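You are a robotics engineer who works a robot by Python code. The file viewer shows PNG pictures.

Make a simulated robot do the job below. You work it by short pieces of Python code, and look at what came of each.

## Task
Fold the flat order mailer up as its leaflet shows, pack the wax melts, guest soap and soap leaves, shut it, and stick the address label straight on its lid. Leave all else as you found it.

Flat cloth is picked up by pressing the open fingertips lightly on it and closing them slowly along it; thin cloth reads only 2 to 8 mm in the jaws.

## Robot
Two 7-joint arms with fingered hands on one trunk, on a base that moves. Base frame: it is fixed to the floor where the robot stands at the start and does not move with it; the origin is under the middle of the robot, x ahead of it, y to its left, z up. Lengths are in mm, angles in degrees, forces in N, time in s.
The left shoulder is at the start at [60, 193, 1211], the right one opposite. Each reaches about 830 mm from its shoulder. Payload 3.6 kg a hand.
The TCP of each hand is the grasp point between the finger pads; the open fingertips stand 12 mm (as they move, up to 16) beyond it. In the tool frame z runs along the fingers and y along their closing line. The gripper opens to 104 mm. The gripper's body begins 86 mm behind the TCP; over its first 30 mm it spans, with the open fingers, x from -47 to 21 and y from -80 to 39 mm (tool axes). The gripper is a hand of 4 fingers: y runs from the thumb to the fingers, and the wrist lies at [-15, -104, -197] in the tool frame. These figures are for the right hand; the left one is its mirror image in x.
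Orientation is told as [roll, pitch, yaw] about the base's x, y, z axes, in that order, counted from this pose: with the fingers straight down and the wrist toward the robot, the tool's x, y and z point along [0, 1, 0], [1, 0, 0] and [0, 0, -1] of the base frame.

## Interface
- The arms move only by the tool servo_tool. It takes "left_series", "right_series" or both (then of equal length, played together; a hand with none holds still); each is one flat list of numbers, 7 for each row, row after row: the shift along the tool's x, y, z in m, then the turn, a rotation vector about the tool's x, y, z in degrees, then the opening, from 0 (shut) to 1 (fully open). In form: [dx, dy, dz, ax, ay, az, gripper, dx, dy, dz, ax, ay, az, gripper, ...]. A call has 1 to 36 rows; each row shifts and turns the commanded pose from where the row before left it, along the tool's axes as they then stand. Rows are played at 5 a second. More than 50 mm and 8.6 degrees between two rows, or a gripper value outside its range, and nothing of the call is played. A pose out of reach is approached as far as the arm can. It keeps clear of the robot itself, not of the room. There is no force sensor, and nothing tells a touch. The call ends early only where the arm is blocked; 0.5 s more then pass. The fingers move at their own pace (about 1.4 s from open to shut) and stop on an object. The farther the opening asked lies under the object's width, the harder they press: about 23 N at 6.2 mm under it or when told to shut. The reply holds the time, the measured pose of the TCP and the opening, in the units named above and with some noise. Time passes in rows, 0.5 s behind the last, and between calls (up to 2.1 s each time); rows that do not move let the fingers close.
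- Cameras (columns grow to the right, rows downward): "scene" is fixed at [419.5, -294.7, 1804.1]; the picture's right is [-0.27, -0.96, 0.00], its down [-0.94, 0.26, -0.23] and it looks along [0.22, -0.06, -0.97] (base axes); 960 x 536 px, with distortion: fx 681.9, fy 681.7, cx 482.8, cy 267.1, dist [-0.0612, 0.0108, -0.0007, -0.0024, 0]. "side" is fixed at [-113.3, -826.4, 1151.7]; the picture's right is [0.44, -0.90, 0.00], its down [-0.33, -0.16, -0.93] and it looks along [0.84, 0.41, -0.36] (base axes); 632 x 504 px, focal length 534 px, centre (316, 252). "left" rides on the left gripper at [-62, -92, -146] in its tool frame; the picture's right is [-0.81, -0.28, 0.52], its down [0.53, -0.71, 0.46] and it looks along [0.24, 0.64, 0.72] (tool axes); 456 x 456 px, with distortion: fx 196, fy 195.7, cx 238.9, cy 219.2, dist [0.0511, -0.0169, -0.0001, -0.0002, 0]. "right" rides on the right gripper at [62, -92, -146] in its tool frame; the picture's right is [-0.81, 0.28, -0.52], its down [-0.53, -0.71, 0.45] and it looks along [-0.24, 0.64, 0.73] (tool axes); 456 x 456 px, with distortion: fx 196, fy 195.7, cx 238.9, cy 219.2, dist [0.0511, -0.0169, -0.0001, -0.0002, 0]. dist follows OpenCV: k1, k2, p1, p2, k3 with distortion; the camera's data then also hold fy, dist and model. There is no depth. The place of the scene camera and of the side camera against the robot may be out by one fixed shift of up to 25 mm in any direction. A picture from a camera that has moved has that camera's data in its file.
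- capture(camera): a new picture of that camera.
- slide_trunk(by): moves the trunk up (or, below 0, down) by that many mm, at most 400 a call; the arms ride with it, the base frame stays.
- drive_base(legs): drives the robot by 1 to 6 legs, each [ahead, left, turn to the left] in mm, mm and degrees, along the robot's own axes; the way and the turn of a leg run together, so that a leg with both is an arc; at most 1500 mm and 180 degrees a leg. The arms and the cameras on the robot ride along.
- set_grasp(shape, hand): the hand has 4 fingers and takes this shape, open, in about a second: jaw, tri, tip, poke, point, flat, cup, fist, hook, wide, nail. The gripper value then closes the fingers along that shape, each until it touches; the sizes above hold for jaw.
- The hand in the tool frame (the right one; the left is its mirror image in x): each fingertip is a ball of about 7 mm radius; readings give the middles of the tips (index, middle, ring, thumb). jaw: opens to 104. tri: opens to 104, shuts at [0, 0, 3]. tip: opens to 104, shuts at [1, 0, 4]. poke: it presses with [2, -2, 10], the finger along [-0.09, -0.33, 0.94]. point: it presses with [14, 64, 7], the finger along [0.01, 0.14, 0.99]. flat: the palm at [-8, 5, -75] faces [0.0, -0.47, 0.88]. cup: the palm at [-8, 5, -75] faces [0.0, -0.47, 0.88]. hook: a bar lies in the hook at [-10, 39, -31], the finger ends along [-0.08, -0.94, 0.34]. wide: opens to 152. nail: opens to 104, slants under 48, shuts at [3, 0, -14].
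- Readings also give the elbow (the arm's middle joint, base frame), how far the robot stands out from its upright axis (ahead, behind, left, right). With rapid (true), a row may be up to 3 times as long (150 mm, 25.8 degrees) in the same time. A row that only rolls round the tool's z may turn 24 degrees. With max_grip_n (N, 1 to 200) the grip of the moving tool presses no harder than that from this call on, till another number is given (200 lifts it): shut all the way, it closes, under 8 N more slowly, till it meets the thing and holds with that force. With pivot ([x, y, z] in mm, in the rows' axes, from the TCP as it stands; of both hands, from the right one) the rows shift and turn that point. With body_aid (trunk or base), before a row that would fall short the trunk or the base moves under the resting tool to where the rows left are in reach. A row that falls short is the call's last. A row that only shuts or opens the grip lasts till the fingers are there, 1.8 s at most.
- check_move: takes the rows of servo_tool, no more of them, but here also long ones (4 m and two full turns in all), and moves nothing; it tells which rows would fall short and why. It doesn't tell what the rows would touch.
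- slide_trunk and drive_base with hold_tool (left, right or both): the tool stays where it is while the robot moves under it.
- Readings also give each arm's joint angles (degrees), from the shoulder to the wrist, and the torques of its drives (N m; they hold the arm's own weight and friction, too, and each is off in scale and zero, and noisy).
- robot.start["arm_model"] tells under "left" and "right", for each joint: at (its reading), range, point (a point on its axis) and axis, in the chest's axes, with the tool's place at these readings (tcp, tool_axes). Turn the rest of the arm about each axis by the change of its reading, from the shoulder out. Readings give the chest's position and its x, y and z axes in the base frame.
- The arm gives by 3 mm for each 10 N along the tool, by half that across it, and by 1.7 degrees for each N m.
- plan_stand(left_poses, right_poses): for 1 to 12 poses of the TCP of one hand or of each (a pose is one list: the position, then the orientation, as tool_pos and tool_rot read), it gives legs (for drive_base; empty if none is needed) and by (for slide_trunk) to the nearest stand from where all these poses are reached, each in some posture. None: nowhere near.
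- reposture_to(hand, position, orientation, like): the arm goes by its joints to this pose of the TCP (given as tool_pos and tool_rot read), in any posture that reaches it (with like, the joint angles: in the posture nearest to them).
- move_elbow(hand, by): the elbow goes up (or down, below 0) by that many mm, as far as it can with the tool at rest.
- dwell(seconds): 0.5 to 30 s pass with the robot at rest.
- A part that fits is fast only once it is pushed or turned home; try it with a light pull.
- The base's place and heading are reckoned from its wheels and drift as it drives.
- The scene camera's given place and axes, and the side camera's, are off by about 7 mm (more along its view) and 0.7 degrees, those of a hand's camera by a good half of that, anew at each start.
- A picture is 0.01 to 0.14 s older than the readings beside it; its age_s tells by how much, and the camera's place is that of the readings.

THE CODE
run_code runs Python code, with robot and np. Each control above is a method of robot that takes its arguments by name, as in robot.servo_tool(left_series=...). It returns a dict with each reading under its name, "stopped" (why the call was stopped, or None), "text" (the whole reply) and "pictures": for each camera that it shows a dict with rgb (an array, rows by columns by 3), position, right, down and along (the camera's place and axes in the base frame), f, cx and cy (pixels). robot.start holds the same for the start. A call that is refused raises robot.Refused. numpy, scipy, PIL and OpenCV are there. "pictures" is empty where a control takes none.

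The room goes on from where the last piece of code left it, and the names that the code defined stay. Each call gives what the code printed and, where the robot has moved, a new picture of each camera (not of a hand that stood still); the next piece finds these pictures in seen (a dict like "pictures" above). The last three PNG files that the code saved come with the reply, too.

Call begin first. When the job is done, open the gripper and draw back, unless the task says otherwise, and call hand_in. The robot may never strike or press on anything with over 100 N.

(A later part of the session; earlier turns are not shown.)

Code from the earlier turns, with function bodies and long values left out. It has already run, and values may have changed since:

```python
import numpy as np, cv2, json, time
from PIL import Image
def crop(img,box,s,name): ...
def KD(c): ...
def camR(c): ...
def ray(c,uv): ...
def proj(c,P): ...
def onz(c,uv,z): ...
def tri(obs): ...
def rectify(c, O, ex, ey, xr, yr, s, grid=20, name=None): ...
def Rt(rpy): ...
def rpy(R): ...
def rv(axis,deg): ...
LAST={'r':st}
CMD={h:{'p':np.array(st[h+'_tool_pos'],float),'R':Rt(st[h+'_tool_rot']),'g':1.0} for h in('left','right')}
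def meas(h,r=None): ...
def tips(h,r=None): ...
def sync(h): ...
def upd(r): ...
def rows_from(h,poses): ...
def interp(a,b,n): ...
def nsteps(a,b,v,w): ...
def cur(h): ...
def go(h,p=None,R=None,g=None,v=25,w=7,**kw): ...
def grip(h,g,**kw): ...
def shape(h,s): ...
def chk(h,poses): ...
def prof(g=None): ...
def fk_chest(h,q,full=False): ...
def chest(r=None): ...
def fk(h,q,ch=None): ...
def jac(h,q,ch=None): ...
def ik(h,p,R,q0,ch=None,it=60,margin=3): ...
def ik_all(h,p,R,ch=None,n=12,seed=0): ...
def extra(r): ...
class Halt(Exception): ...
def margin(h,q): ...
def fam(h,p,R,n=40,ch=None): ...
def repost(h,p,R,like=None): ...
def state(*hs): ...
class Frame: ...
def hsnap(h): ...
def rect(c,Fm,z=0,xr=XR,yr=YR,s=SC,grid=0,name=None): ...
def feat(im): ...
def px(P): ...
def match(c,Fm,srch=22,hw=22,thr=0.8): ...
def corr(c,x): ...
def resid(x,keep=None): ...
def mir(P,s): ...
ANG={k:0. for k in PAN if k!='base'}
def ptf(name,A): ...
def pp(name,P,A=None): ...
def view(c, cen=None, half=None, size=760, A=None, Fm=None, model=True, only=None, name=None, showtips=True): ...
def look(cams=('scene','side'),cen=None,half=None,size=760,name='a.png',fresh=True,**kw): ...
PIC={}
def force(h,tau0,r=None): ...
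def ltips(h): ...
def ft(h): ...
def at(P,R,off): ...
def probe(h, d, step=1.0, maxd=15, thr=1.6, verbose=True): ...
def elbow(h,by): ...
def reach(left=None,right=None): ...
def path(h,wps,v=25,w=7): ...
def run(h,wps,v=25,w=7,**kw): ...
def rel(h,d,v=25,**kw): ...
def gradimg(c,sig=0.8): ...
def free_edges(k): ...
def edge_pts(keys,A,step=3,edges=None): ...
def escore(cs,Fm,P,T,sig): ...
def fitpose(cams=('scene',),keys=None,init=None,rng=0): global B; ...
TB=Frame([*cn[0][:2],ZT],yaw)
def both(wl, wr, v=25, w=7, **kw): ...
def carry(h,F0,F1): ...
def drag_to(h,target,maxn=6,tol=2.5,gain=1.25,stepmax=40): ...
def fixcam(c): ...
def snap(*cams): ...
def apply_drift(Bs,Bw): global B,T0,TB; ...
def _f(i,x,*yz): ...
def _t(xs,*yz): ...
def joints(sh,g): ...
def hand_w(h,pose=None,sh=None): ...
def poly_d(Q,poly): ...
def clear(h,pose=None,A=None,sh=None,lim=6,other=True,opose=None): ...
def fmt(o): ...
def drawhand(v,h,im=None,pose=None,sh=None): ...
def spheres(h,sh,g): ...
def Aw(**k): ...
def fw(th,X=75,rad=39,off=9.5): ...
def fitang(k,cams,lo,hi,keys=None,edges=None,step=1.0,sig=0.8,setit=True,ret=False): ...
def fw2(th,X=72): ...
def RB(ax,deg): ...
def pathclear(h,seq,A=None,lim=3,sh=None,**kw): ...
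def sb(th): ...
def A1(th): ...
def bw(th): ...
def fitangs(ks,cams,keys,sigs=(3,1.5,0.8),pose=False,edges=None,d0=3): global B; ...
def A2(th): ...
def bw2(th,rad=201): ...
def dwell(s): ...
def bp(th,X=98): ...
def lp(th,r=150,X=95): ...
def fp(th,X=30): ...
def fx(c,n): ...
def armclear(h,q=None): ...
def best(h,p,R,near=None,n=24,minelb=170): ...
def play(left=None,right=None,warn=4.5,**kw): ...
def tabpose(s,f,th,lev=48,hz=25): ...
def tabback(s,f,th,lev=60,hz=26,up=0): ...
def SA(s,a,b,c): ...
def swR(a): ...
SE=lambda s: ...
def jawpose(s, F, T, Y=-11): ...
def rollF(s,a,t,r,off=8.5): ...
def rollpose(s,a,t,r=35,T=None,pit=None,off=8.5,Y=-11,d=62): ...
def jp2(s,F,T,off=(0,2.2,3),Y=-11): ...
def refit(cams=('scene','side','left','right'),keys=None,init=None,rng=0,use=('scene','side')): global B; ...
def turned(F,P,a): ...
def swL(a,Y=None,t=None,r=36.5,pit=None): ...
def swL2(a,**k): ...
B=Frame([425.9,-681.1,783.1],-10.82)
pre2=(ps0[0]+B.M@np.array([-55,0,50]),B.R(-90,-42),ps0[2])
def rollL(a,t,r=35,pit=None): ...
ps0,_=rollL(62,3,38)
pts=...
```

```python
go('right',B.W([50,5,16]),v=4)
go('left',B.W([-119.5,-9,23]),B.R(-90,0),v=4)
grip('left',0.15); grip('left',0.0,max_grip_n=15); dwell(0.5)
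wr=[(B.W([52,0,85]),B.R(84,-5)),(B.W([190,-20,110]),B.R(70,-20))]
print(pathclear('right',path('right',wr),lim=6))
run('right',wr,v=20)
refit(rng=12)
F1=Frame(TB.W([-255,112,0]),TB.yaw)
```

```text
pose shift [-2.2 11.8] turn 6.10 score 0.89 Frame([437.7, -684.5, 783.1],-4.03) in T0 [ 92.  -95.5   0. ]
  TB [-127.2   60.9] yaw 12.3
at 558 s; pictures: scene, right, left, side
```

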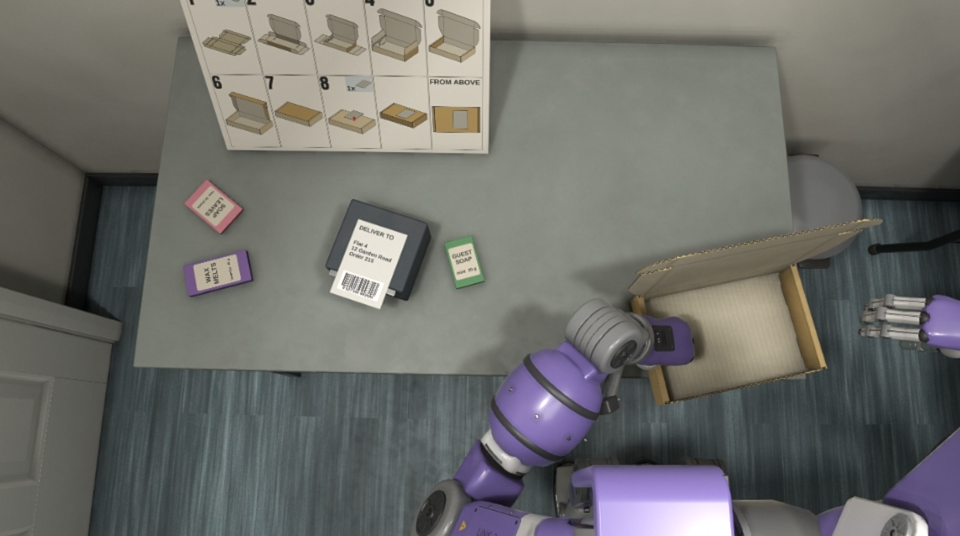

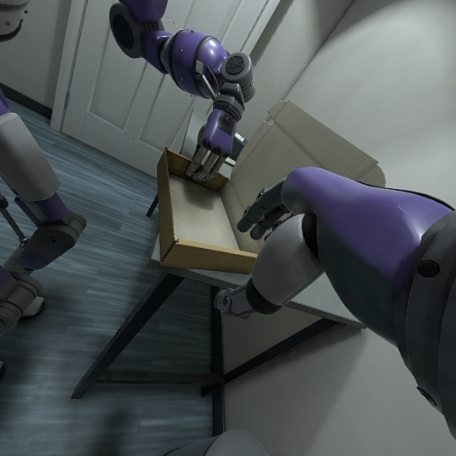

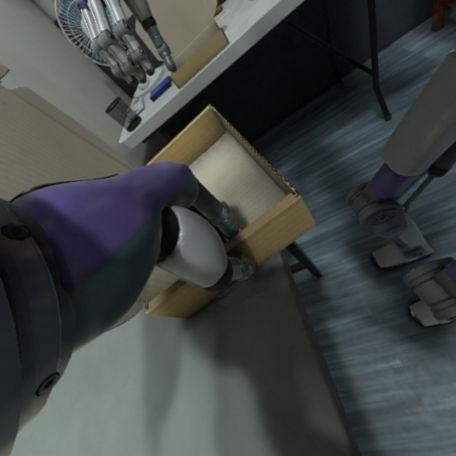

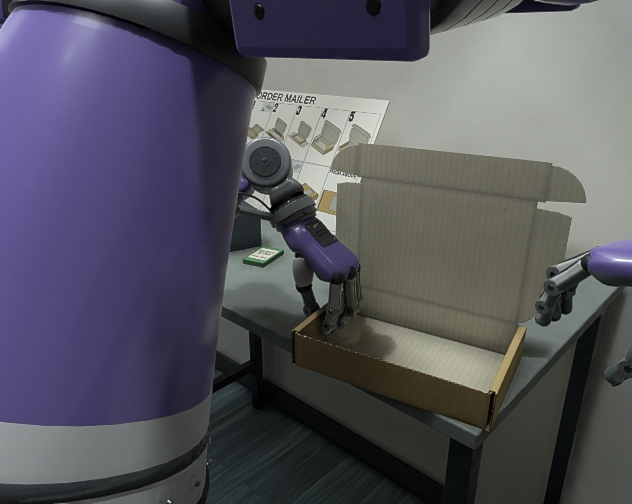

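```python
ps=carry('left',B,F1)
go('left',ps[0],ps[1],v=8,w=1.2)
refit(init=F1,rng=18)
state()
```

```text
pose shift [-0.4 -3.1] turn -1.62 score 0.77 Frame([519.9, -575.0, 783.1],-17.98) in T0 [-40.4 -60.6   0. ]
  TB [-255.4  108.9] yaw -1.6
left [548.7, -460.4, 806.6] [0.0, -0.2, -112.7] err [ 0.3 -0.4  0.5] w 1.3 q [29.8, 42.3, -14.3, 107.3, -101.4, 87.7, 107.7] elb [365.7, -205.4, 980.4]
right [373.1, -867.6, 894.1] [0.1, -19.9, 59.8] err [0.5 0.6 1. ] w 62.0 q [32.5, 96.1, -49.0, 121.9, -23.8, 33.4, 71.2] elb [81.9, -1064.4, 1226.0]
at 562 s; pictures: scene, left, side
```

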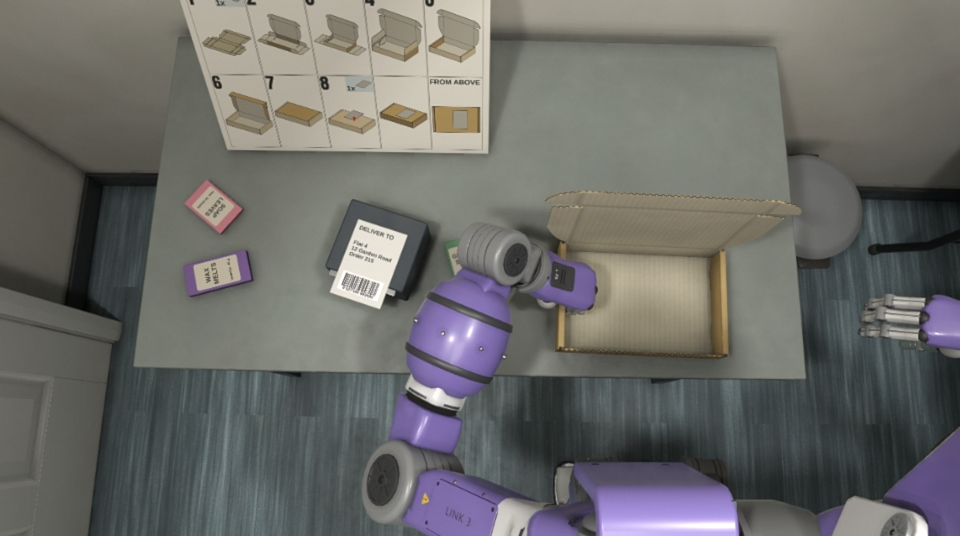

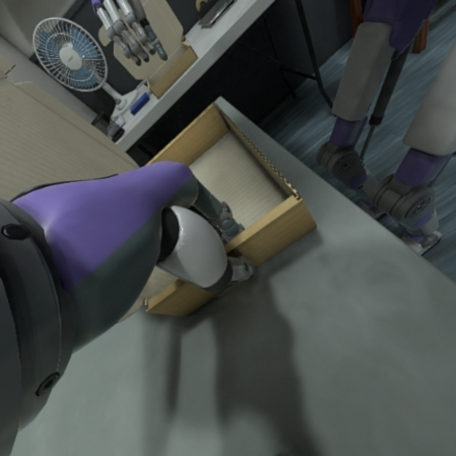

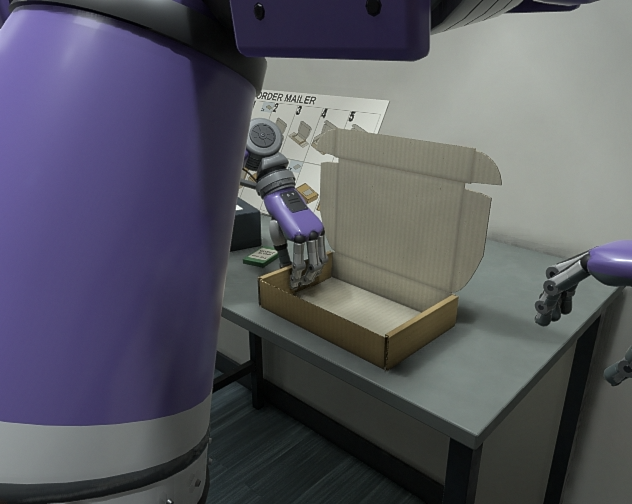

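```python
grip('left',0.42,max_grip_n=200)
run('left',[(B.W([-119,-9,80]),None),(TB.W([-440,70,150]),TB.R(-50,-20))],v=22)
go('right',TB.W([90,40,150]),TB.R(60,-25),v=22)
refit(rng=6)
state()
print({k:v for k,v in LAST['r'].items() if 'robot' in k or 'trunk' in k})
```

```text
pose shift [-0.3 -0.1] turn 0.08 score 0.78 Frame([519.9, -574.7, 783.1],-17.90) in T0 [-40.8 -60.7   0. ]
  TB [-255.7  108.8] yaw -1.5
left [536.0, -386.7, 931.5] [0.0, -19.6, -66.6] err [ 1.4  0.2 -1.6] w 42.4 q [-5.2, 35.2, 37.3, 130.9, -88.6, 74.3, 132.9] elb [215.6, -175.1, 985.8]
right [355.6, -885.6, 935.6] [-0.3, -25.0, 43.5] err [-0.9  1.4  2.5] w 62.0 q [48.4, 109.3, -72.2, 129.9, 13.1, 28.4, 41.4] elb [44.9, -1046.4, 1283.5]
{'trunk travel left (down, up)': [-442.0, 94.0], 'robot x, y, heading': [146.1, -558.5, -16.0]}
at 568 s; pictures: scene, right, left, side
```

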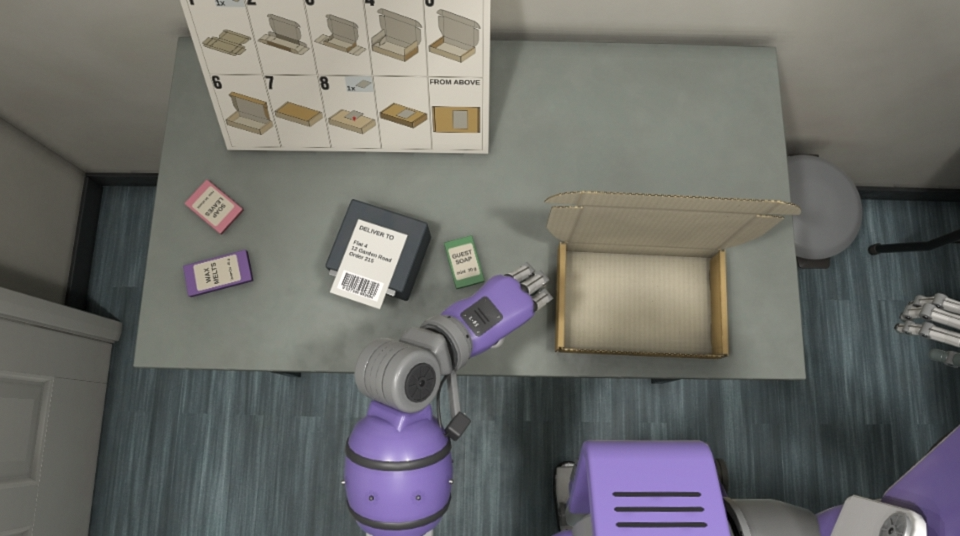

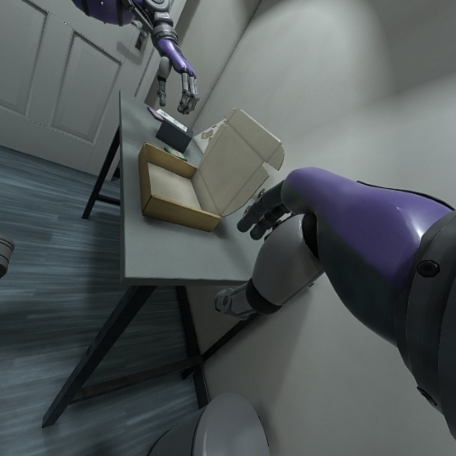

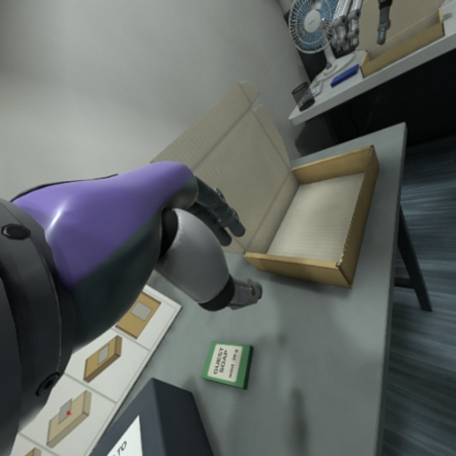

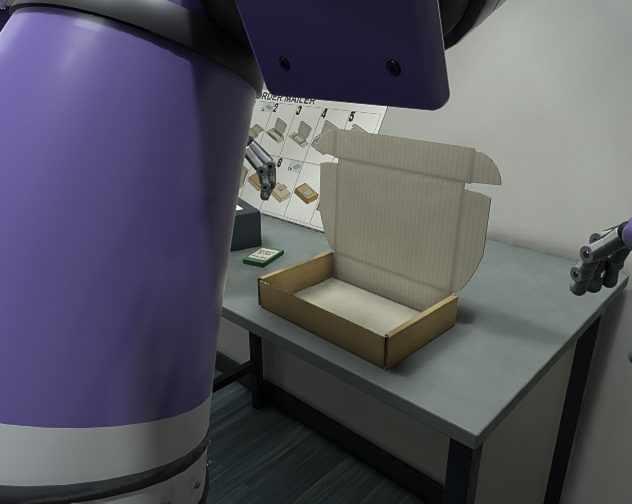

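```python
KB=['front','back','lid','flap','dustR','earR','dustL','earL','outL','outR']
Bs0=fitpose(('scene',),keys=KB); Bw0=fitpose(('left','right'),keys=KB); B=Bs0
r=upd(robot.drive_base(legs=[[-20,290,0]])); print(r['stopped'],r['robot x, y, heading'],TB.L([*r['robot x, y, heading'][:2],783]))
sync('left');sync('right')
PIC.update(snap('scene','side','left','right'))
Bs=fitpose(('scene',),keys=KB); Bw=fitpose(('left','right'),keys=KB); B=Bs
state()
```

```text
pose shift [-0.1 -0. ] turn 0.03 score 0.37 Frame([519.9, -574.6, 783.1],-17.87) in T0 [-40.9 -60.8   0. ]
pose shift [-3.   2.2] turn -0.46 score 0.44 Frame([522.9, -572.4, 783.1],-18.33) in T0 [-44.  -58.8   0. ]
None [210.6, -269.4, -16.0] [-461.5 -274.    -0.1]
pose shift [ 0.1 -0.2] turn 0.05 score 0.26 Frame([519.7, -574.6, 783.1],-17.82) in T0 [-40.8 -61.    0. ]
pose shift [2.4 1.6] turn 0.62 score 0.49 Frame([520.4, -577.3, 783.1],-17.20) in T0 [-38.5 -59.3   0. ]
left [596.7, -101.8, 932.7] [0.2, -19.5, -66.8] err [0. 0. 0.] w 42.4 q [-5.2, 35.2, 37.3, 130.9, -88.6, 74.3, 132.8] elb [278.3, 114.1, 986.9]
right [415.1, -600.9, 933.7] [0.0, -24.9, 43.4] err [0. 0. 0.] w 62.0 q [48.4, 109.3, -72.1, 129.9, 13.0, 28.5, 41.5] elb [107.8, -757.3, 1284.4]
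at 571 s; pictures: scene, right, left, side
```

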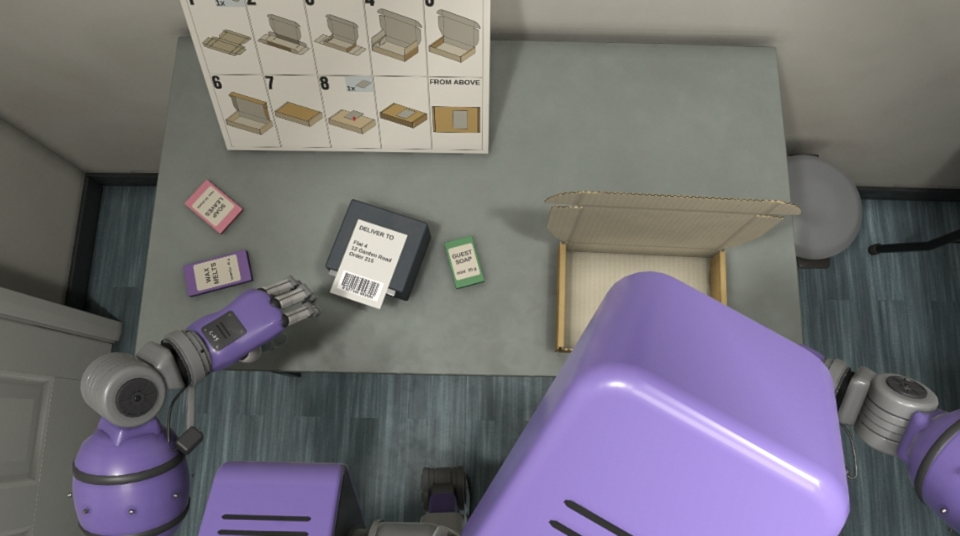

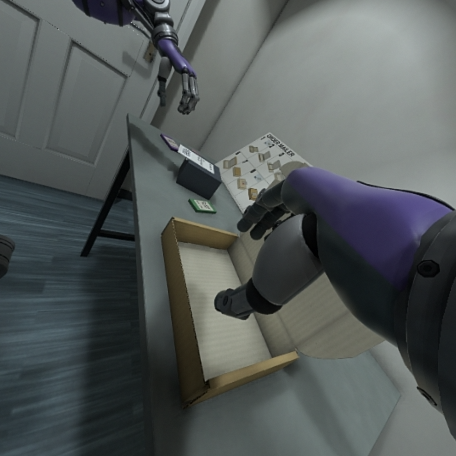

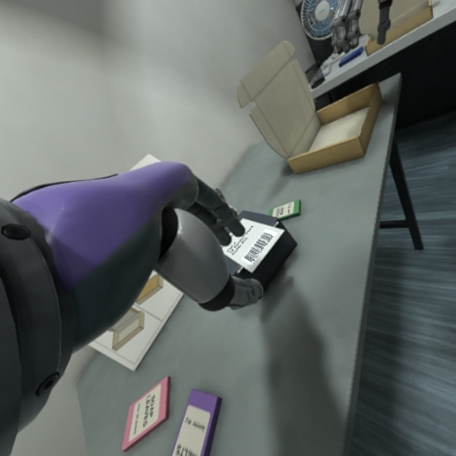

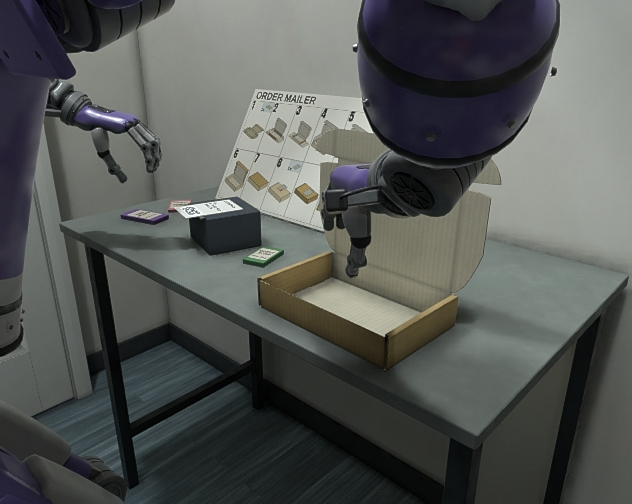

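```python
go('right',TB.W([-20,30,150]),TB.R(55,-35),v=25)
r=elbow('right',-200)
go('left',TB.W([-880,230,130]),TB.R(0,-15),g=1.0,v=25)
PIC.update(snap('scene','side','left','right'))
state(); print(armclear('left'),armclear('right'))
ims=[rect(PIC[n],TB,z=10,xr=(-1000,-800),yr=(90,330),s=3,grid=20) for n in ('scene','left')]
print(type(ims[0]))
Image.fromarray(np.hstack([np.array(i) for i in ims])).save('a.png')
```

```text
left [811.3, -9.1, 911.8] [-0.2, -14.9, -16.3] err [-0.8  0.7 -1.3] w 97.0 q [27.8, 31.2, 24.4, 106.9, -138.2, 69.5, 168.4] elb [409.8, 49.6, 952.4]
right [379.4, -777.6, 934.9] [-0.2, -35.2, 38.7] err [1.5 1.1 1.8] w 62.0 q [166.4, 129.3, -134.4, 87.2, -47.8, 84.2, 90.7] elb [52.8, -689.3, 1052.9]
{'printer': 182.0, 'leaflet': 221.0, 'table': 158.0, 'wall': 441.0} {'printer': 658.0, 'leaflet': 705.0, 'table': 244.0, 'wall': 589.0}
<class 'numpy.ndarray'>
at 579 s; pictures: scene, right, left, side, a.png
```

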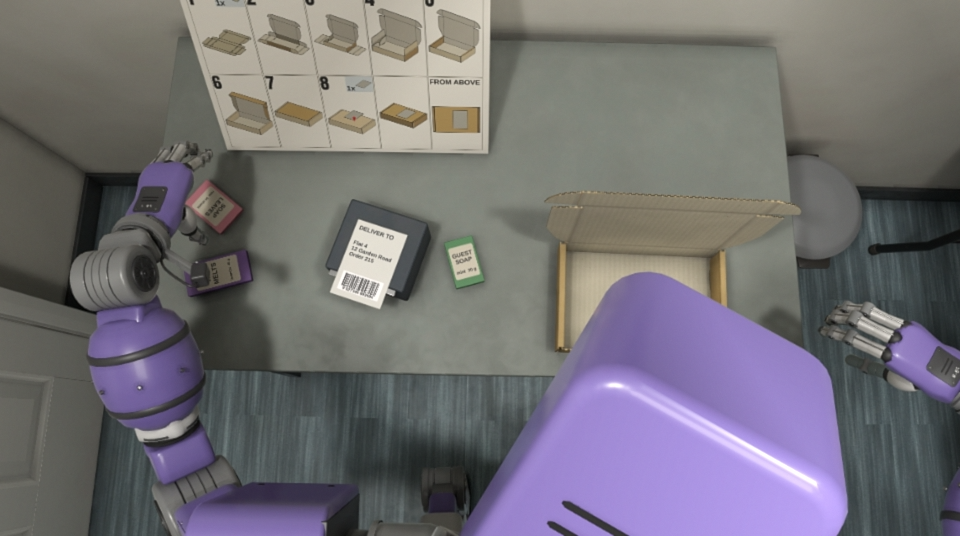

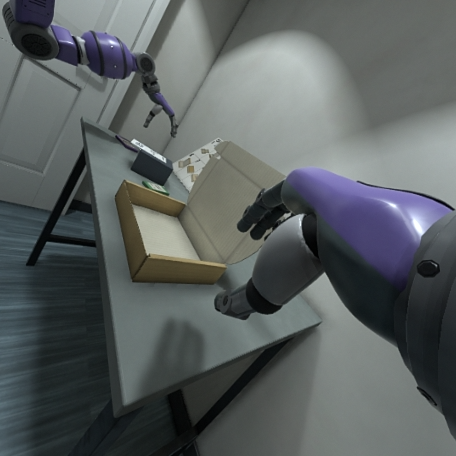

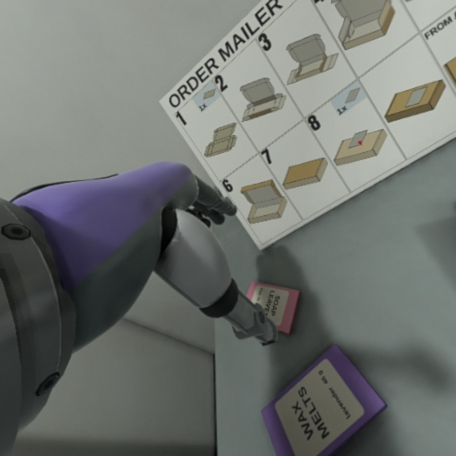

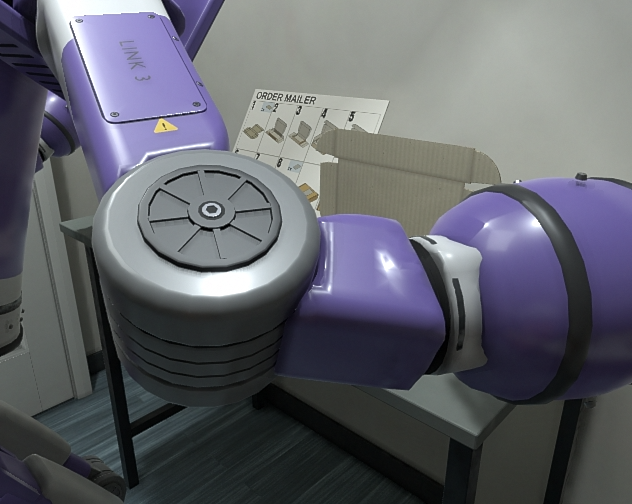

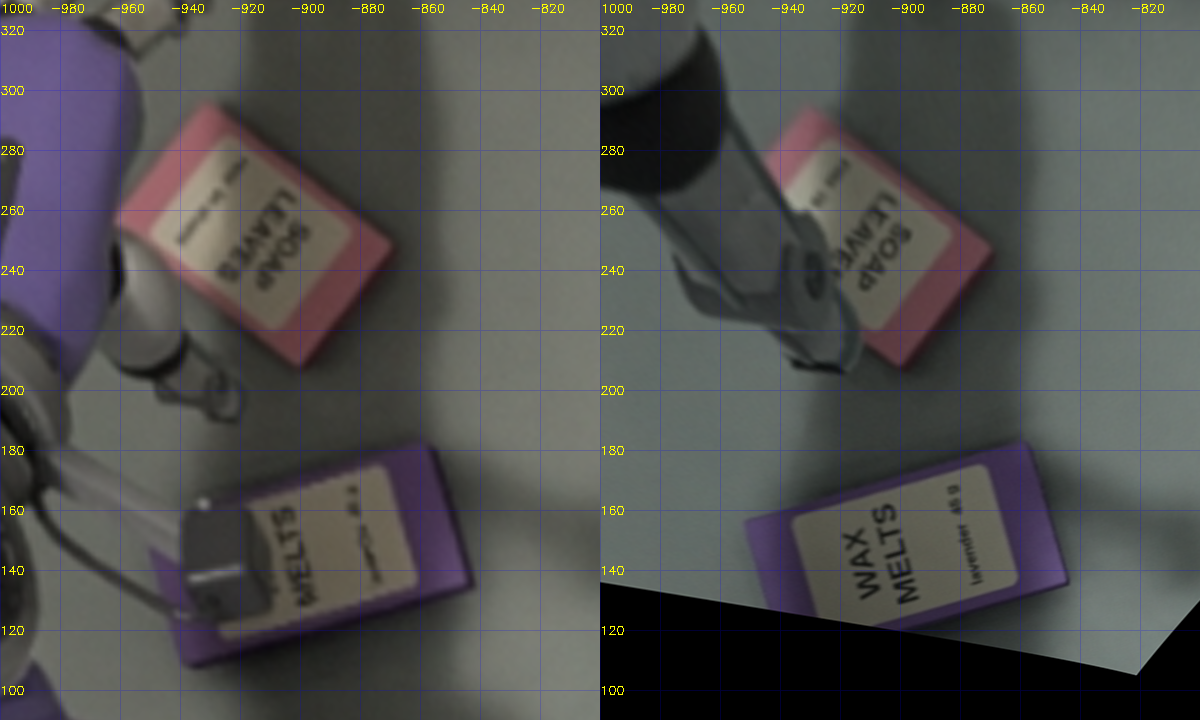

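```python
WAX=Frame(TB.W([-898,146,0]),TB.yaw+16); LEAF=Frame(TB.W([-915.5,252,0]),TB.yaw-38); SOAP=Frame(TB.W([-519,171,0]),TB.yaw+14)
print([ (j['range']) for j in robot.start['arm_model']['left']['joints']] if isinstance(robot.start['arm_model']['left'],dict) and 'joints' in robot.start['arm_model']['left'] else robot.start['arm_model']['left'].keys())
print(sorted(set(spheres('left','jaw',0.5)[1])))
for nm,h,p,R in [('wax','left',WAX.W([7,0,10]),WAX.R(0)),('waxup','left',WAX.W([7,0,130]),WAX.R(0)),('leaf','left',LEAF.W([7,0,10]),LEAF.R(0)),('pl1','left',B.W([46,10,11]),B.R(-90)),('pl3','left',B.W([-40,16,11]),B.R(-90)),('soap','right',SOAP.W([-6,0,10]),SOAP.R(0)),('pl2','right',B.W([-28,-50,11]),B.R(90))]:
    s=best(h,p,R,n=30); print(nm,[x.round().astype(int).tolist() for x in s[:4]], fmt(clear(h,(p,R,0.6 if h=='left' else 0.9),None,'jaw',lim=15,other=False)) if nm[0]=='p' else '')
```

```text
dict_keys(['at', 'range', 'point', 'axis', 'slides', 'tcp', 'tool_axes'])
['camera', 'flange', 'index.0', 'index.1', 'index.2', 'index.tip', 'middle.0', 'middle.1', 'middle.2', 'middle.tip', 'palm', 'ring.0', 'ring.1', 'ring.2', 'ring.tip', 'thumb.0', 'thumb.1', 'thumb.2', 'thumb.tip', 'wrist']
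wax [[33, 81, -44, 106, 28, -37, 71], [60, 83, -74, 106, 25, -35, 78], [68, 84, -83, 106, 25, -35, 79], [8, 50, 7, 106, 33, -56, 29]] 
waxup [[55, 96, -54, 119, 47, -43, 63], [105, 95, -101, 119, 48, -47, 58], [91, 95, -88, 119, 48, -46, 60], [-1, 68, 20, 119, 47, -64, 39]] 
leaf [[58, 56, -35, 55, -82, 57, 116], [53, 51, -20, 55, -93, 63, 116], [63, 59, -48, 55, -72, 52, 115], [52, 47, -12, 55, 80, -67, -64]] 
pl1 [[69, -10, -71, 66, 56, -59, -29], [68, -11, -68, 66, -126, 60, 150], [102, -13, -120, 66, 103, -24, -20], [64, -12, -63, 66, -131, 63, 147]] base/middle.tip:-0.5, base/index.tip:-0.1, base/thumb.tip:0.4, table/middle.tip:1.0, table/index.tip:1.4, table/thumb.tip:1.9, inR/middle.0:3.2, base/ring.tip:3.5
pl3 [[65, 4, -66, 82, 57, -64, -31], [64, 4, -64, 82, 55, -65, -32], [109, -1, -127, 82, 103, -17, -19], [65, 4, -66, 82, -123, 64, 149]] base/middle.tip:-0.5, base/index.tip:-0.1, base/thumb.tip:0.4, table/middle.tip:1.0, table/index.tip:1.4, table/thumb.tip:1.9, earL/wrist:2.5, dustL/wrist:3.2
soap [[76, 18, -89, 102, 16, -77, 76], [72, 17, -85, 102, 14, -78, 73], [61, 15, -72, 102, 8, -80, 61], [50, 10, -59, 102, 0, -81, 48]] 
pl2 [[34, 58, -36, 115, -98, 62, 123], [72, 68, -85, 115, -87, 41, 124], [56, 66, -65, 115, -91, 47, 124], [26, 48, -21, 115, -104, 73, 120]] base/middle.tip:-0.5, base/index.tip:0.4, base/thumb.tip:0.9, table/middle.tip:1.0, table/index.tip:1.9, table/thumb.tip:2.4, base/ring.tip:3.5, table/ring.tip:5.0
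at 579 s; pictures: none, as the robot has not moved
```

```python
go('left',TB.W([-860,110,190]),TB.R(0,-20),v=25)
s=ik_all('left',TB.W([-870,110,190]),TB.R(10,-20),None,30); 
s=[q for q in s if q[5]<0]; s.sort(key=lambda q:np.abs(q-np.array([15,60,0,115,40,-50,40])).sum()); print(s[0])
repost('left',TB.W([-870,110,190]),TB.R(10,-20),like=s[0])
state('left')
run('left',[(WAX.W([7,0,70]),WAX.R(0),0.72)],v=22)
PIC.update(snap('scene','side','left'))
state('left'); print(armclear('left'))
def cub(F,L,W,H,z0=-1.5):
    return F.W(np.array([[x*L/2,y*W/2,z] for z in (z0,z0+H) for x,y in ((-1,-1),(1,-1),(1,1),(-1,1))]))
def cubview(c,F,L,W,H,half=80,size=700):
    v=view(c,B.L(F.O),half,size,model=False); im=v['im']; q=proj(v,cub(F,L,W,H))
    for a,b in [(0,1),(1,2),(2,3),(3,0),(4,5),(5,6),(6,7),(7,4),(0,4),(1,5),(2,6),(3,7)]:
        cv2.line(im,tuple((q[a]*8).astype(int).tolist()),tuple((q[b]*8).astype(int).tolist()),(255,255,0),1,cv2.LINE_AA,3)
    return im
Image.fromarray(np.hstack([cubview(PIC['left'],WAX,97,49,12),cubview(PIC['left'],LEAF,78,50.5,12)])).save('a.png')
```

```text
[-31.1  55.3  48.3 137.3  35.7 -47.3  40. ]
left [693.5, 14.4, 972.5] [-0.3, -19.7, -6.5] err [-0.6  0.  -0.6] w 96.9 q [-32.6, 56.0, 48.7, 136.9, 35.5, -46.3, 40.8] elb [281.0, 190.4, 1112.3]
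left [735.9, 24.2, 853.3] [0.2, 0.0, -0.4] err [-0.6  0.1  0.2] w 83.2 q [-16.3, 90.9, 8.2, 113.4, 35.8, -39.2, 70.6] elb [432.9, 191.2, 1199.7]
{'printer': 201.0, 'leaflet': 254.0, 'table': 215.0, 'wall': 474.0}
at 589 s; pictures: scene, left, side, a.png
```

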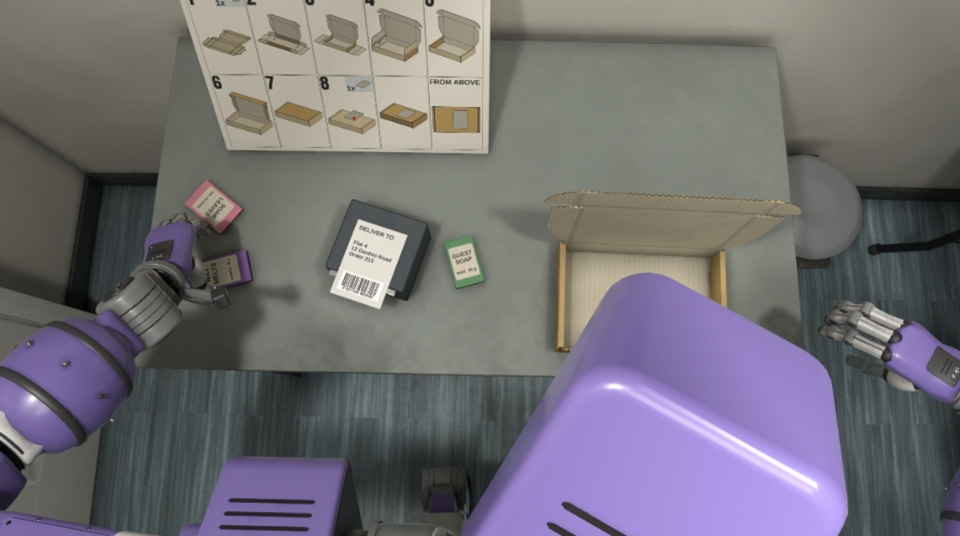

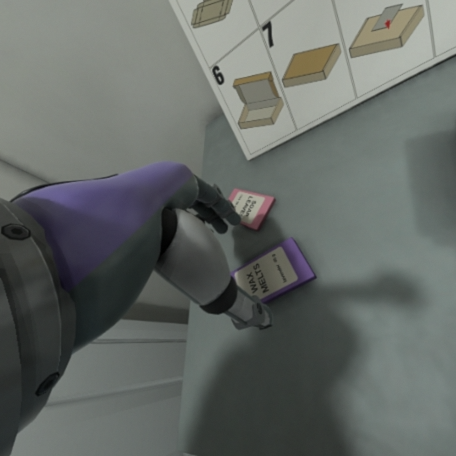

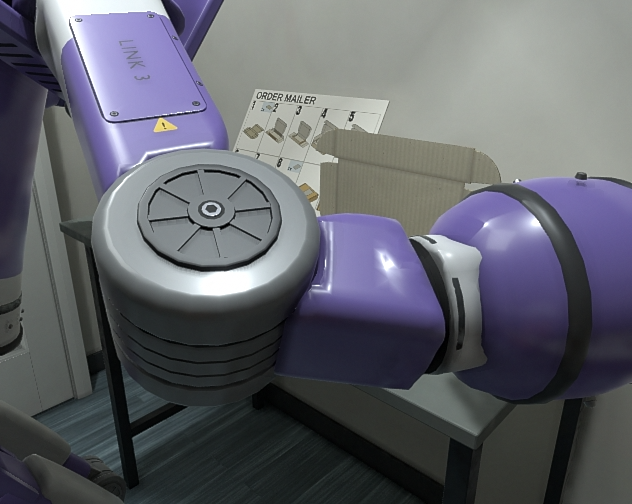

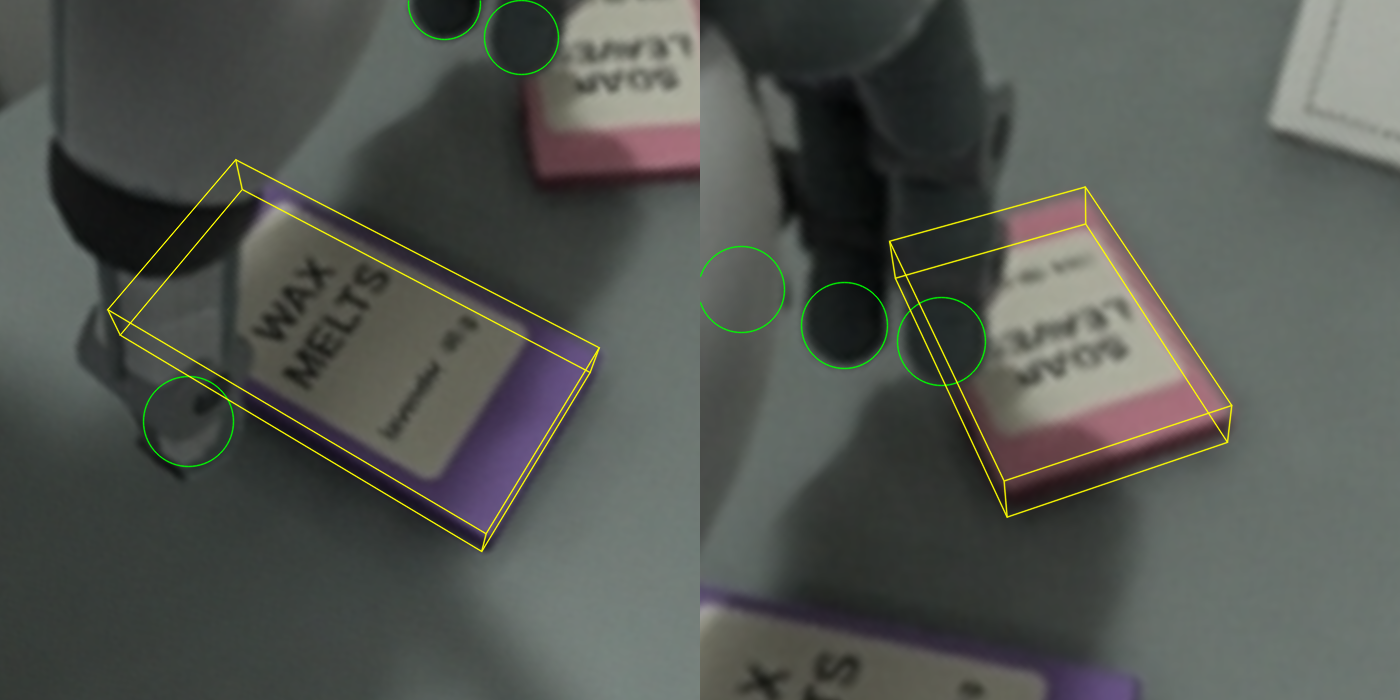

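```python
shape('left','tri'); grip('left',0.64)
print(ft('left'))
run('left',[(WAX.W([6,0,22]),WAX.R(0,-1),None,12),(WAX.W([6,0,9.8]),WAX.R(0,-1),None,4)])
print(WAX.L(tips('left')))
grip('left',0.0,max_grip_n=10); dwell(0.8)
print(WAX.L(tips('left')),LAST['r']['left_gripper_width'])
run('left',[(WAX.W([6,0,25]),None,None,5),(WAX.W([6,0,50]),None,None,10)])
PIC.update(snap('scene','left'))
print(LAST['r']['left_gripper_width'])
W2=Frame(WAX.W([0,0,40.2]),WAX.yaw)
Image.fromarray(np.hstack([cubview(PIC['left'],W2,97,49,12),cubview(PIC['scene'],W2,97,49,12)])).save('a.png')
```

```text
[[ -7.6  40.9   3.8]
 [  8.6  41.2   4.1]
 [ 24.4  -6.9 -56.4]
 [ -0.8 -41.5   3.5]]
[[ 13.7  38.6   6.8]
 [ -2.6  39.8   7.1]
 [-18.6  -9.2  66.8]
 [  6.6 -43.    6.4]]
[[ 15.6  26.7   6.3]
 [ -1.4  26.6   7.6]
 [-19.5  -7.8  75.4]
 [  5.6 -33.7   7. ]] 43.3
42.9
at 598 s; pictures: scene, left, side, a.png
```

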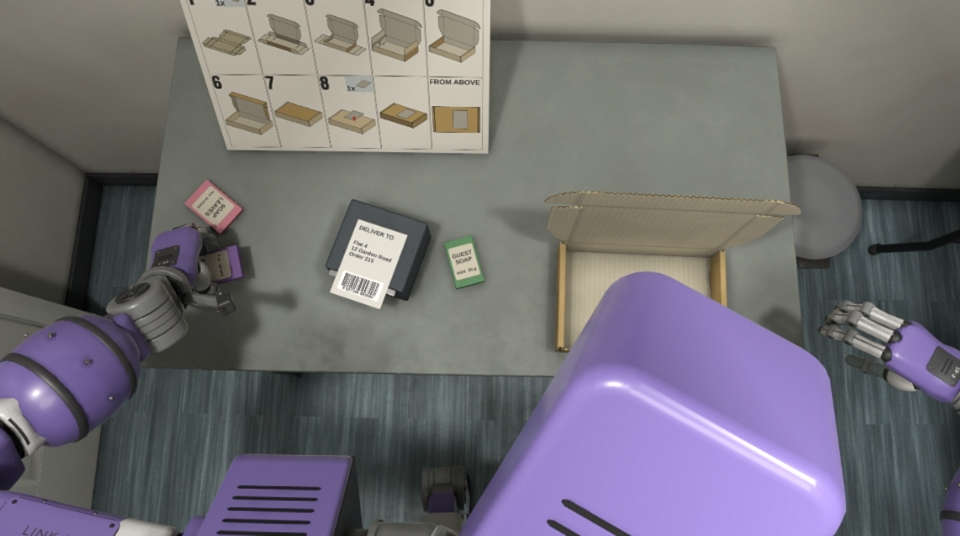

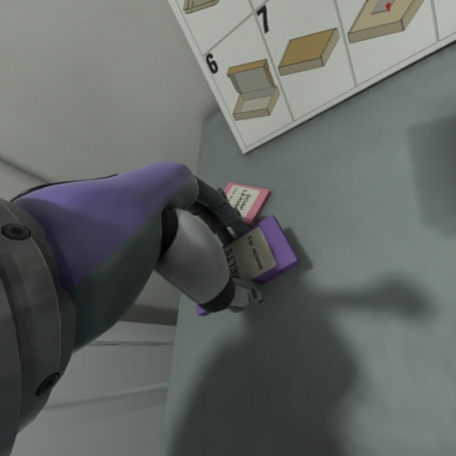

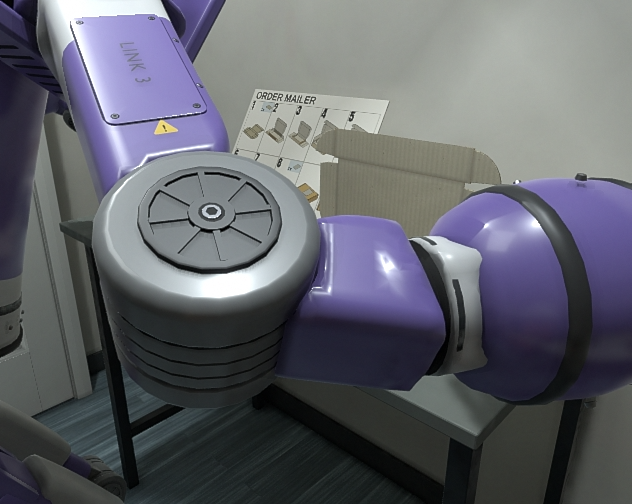

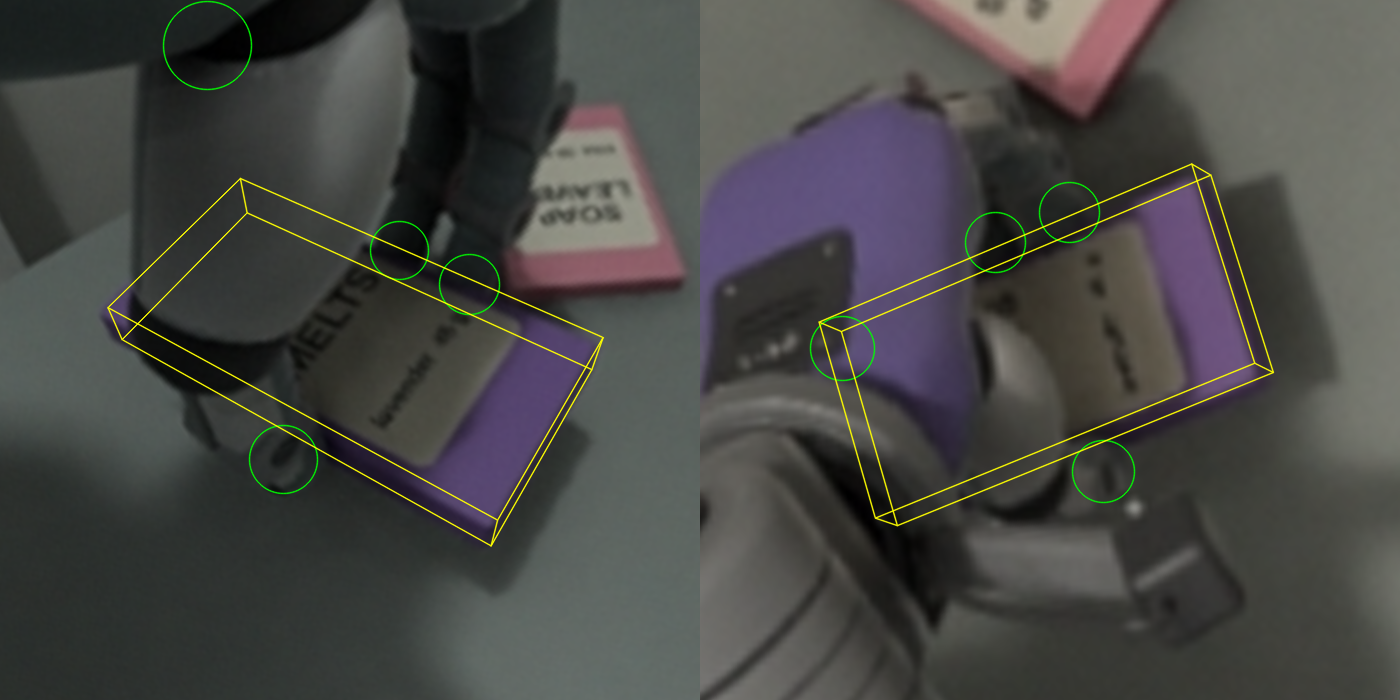

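```python
run('left',[(WAX.W([6,0,130]),None),(TB.W([-780,90,135]),TB.R(-45,-1))],v=18,w=5)
r=upd(robot.drive_base(legs=[[0,-190,0]])); print(r['stopped'],r['robot x, y, heading'],TB.L([*r['robot x, y, heading'][:2],783]))
sync('left');sync('right'); CMD['left']['g']=0.0
print(TB.L(CMD['left']['p']),LAST['r']['left_gripper_width'])
wl=[(B.W([-150,-10,120]),B.R(-75,-1)),(B.W([40,10,75]),B.R(-88,-1))]
print(pathclear('left',path('left',wl),lim=12))
run('left',wl,v=18,w=5)
PIC.update(snap('scene','side','left','right'))
Bs=fitpose(('scene',),keys=KB); Bw=fitpose(('left',),keys=KB+['inR','strR']); B=Bs
look(('left','scene'),cen=[20,0,20],half=150,name='a.png',fresh=False)
state()
```

```text
None [156.0, -452.0, -16.4] [-270.9 -274.9   -0.1]
[-591.2   92.2  135. ] 42.9

pose shift [0.1 0.8] turn -0.06 score 0.30 Frame([520.4, -574.9, 783.1],-17.88) in T0 [-40.8 -60.2   0. ]
pose shift [-0.6  5.8] turn -2.07 score 0.13 Frame([526.1, -576.1, 783.1],-19.95) in T0 [-41.8 -54.5   0. ]
left [515.6, -616.3, 857.1] [0.0, -1.1, -106.0] err [-1.4 -0.6 -1. ] w 42.9 q [59.0, 20.7, -51.8, 106.9, 60.8, -76.7, -29.5] elb [470.2, -250.8, 973.3]
right [326.2, -961.0, 933.4] [-0.2, -35.2, 38.7] err [-0.1  0.1 -1.5] w 62.0 q [166.4, 129.3, -134.5, 87.1, -47.8, 84.1, 90.7] elb [-1.4, -875.6, 1057.5]
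at 610 s; pictures: scene, right, left, side, a.png
```

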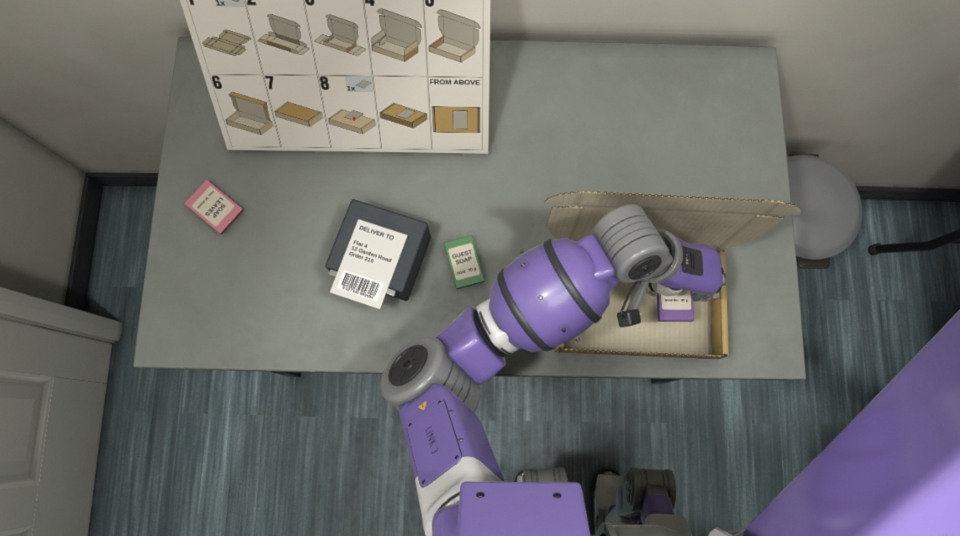

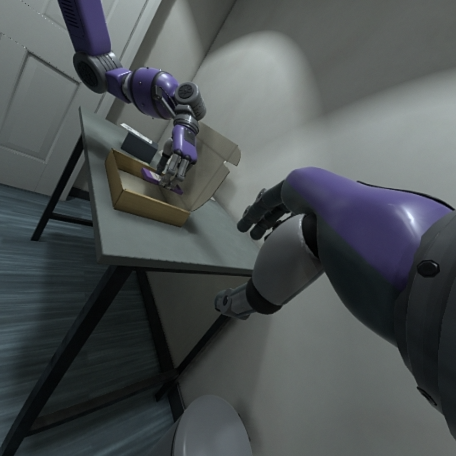

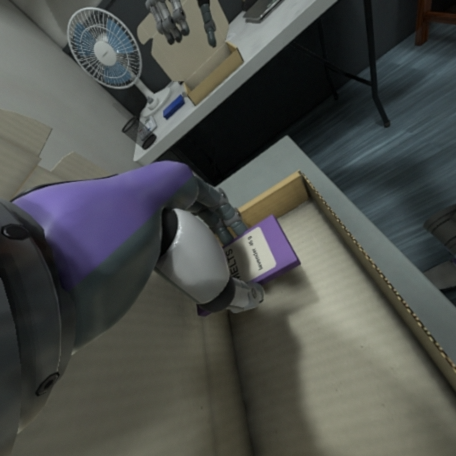

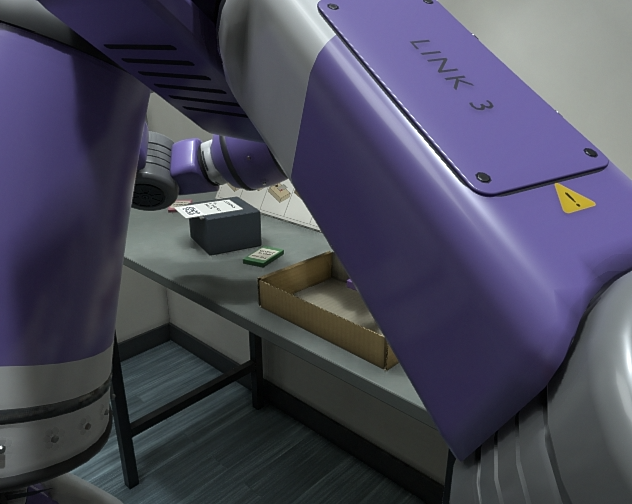

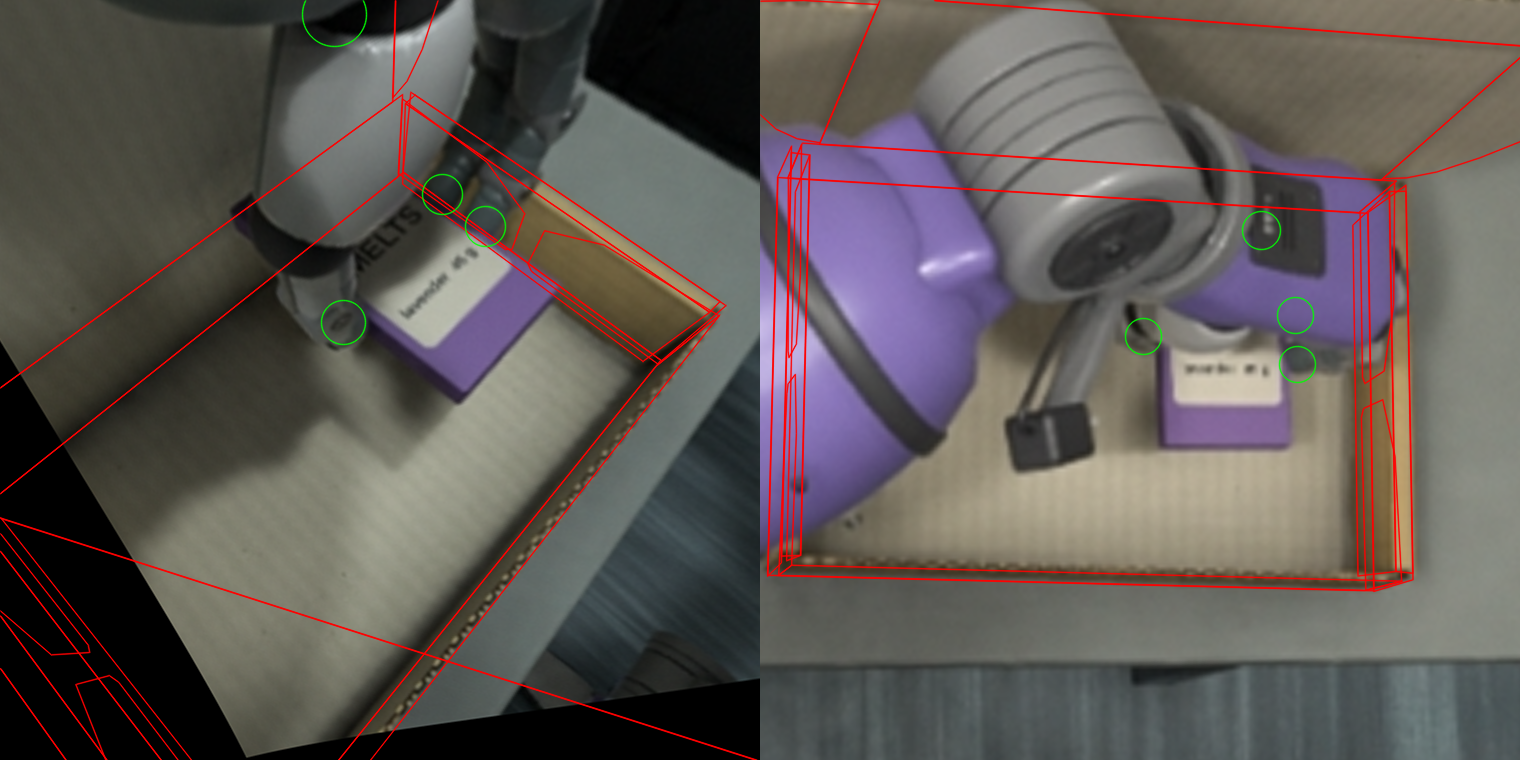

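```python
print(fmt(clear('left',(B.W([45,10,11.5]),B.R(-89,-1),0.6),lim=12)))
run('left',[(B.W([45,10,25]),B.R(-89,-1),None,12),(B.W([45,10,11.3]),None,None,4)])
state('left')
grip('left',0.6,max_grip_n=200)
run('left',[(B.W([45,9,25]),None,None,6),(B.W([40,0,85]),B.R(-85,-3),None,15),(B.W([-150,-30,130]),B.R(-65,-10),None,22)])
PIC.update(snap('scene','side','left'))
ims=[rect(PIC[n],TB,z=9,xr=(-620,-440),yr=(90,260),s=4,grid=20) for n in ('scene','left')]
Image.fromarray(np.hstack([np.array(i) for i in ims])).save('a.png')
state()
```

```text
base/thumb.tip:0.3, base/middle.tip:0.7, base/index.tip:1.1, table/thumb.tip:1.8, table/middle.tip:2.2, table/index.tip:2.6, base/ring.tip:4.7, inR/middle.0:5.5
left [513.5, -622.0, 795.1] [-0.1, -1.1, -107.0] err [-2.6 -1.2  0.7] w 43.4 q [55.2, 19.3, -54.6, 98.3, 58.9, -69.6, -37.4] elb [453.7, -258.2, 961.4]
left [536.2, -423.6, 913.9] [0.0, -9.8, -82.8] err [-1.7 -0.7  0.8] w 61.5 q [29.8, 59.7, -19.9, 133.0, 76.1, -57.4, -23.2] elb [381.6, -41.6, 1051.5]
right [326.2, -961.1, 933.3] [-0.2, -35.3, 38.7] err [-0.1  0.  -1.6] w 62.0 q [166.5, 129.3, -134.5, 87.1, -47.7, 84.1, 90.6] elb [-5.8, -873.5, 1054.3]
at 617 s; pictures: scene, left, side, a.png
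```

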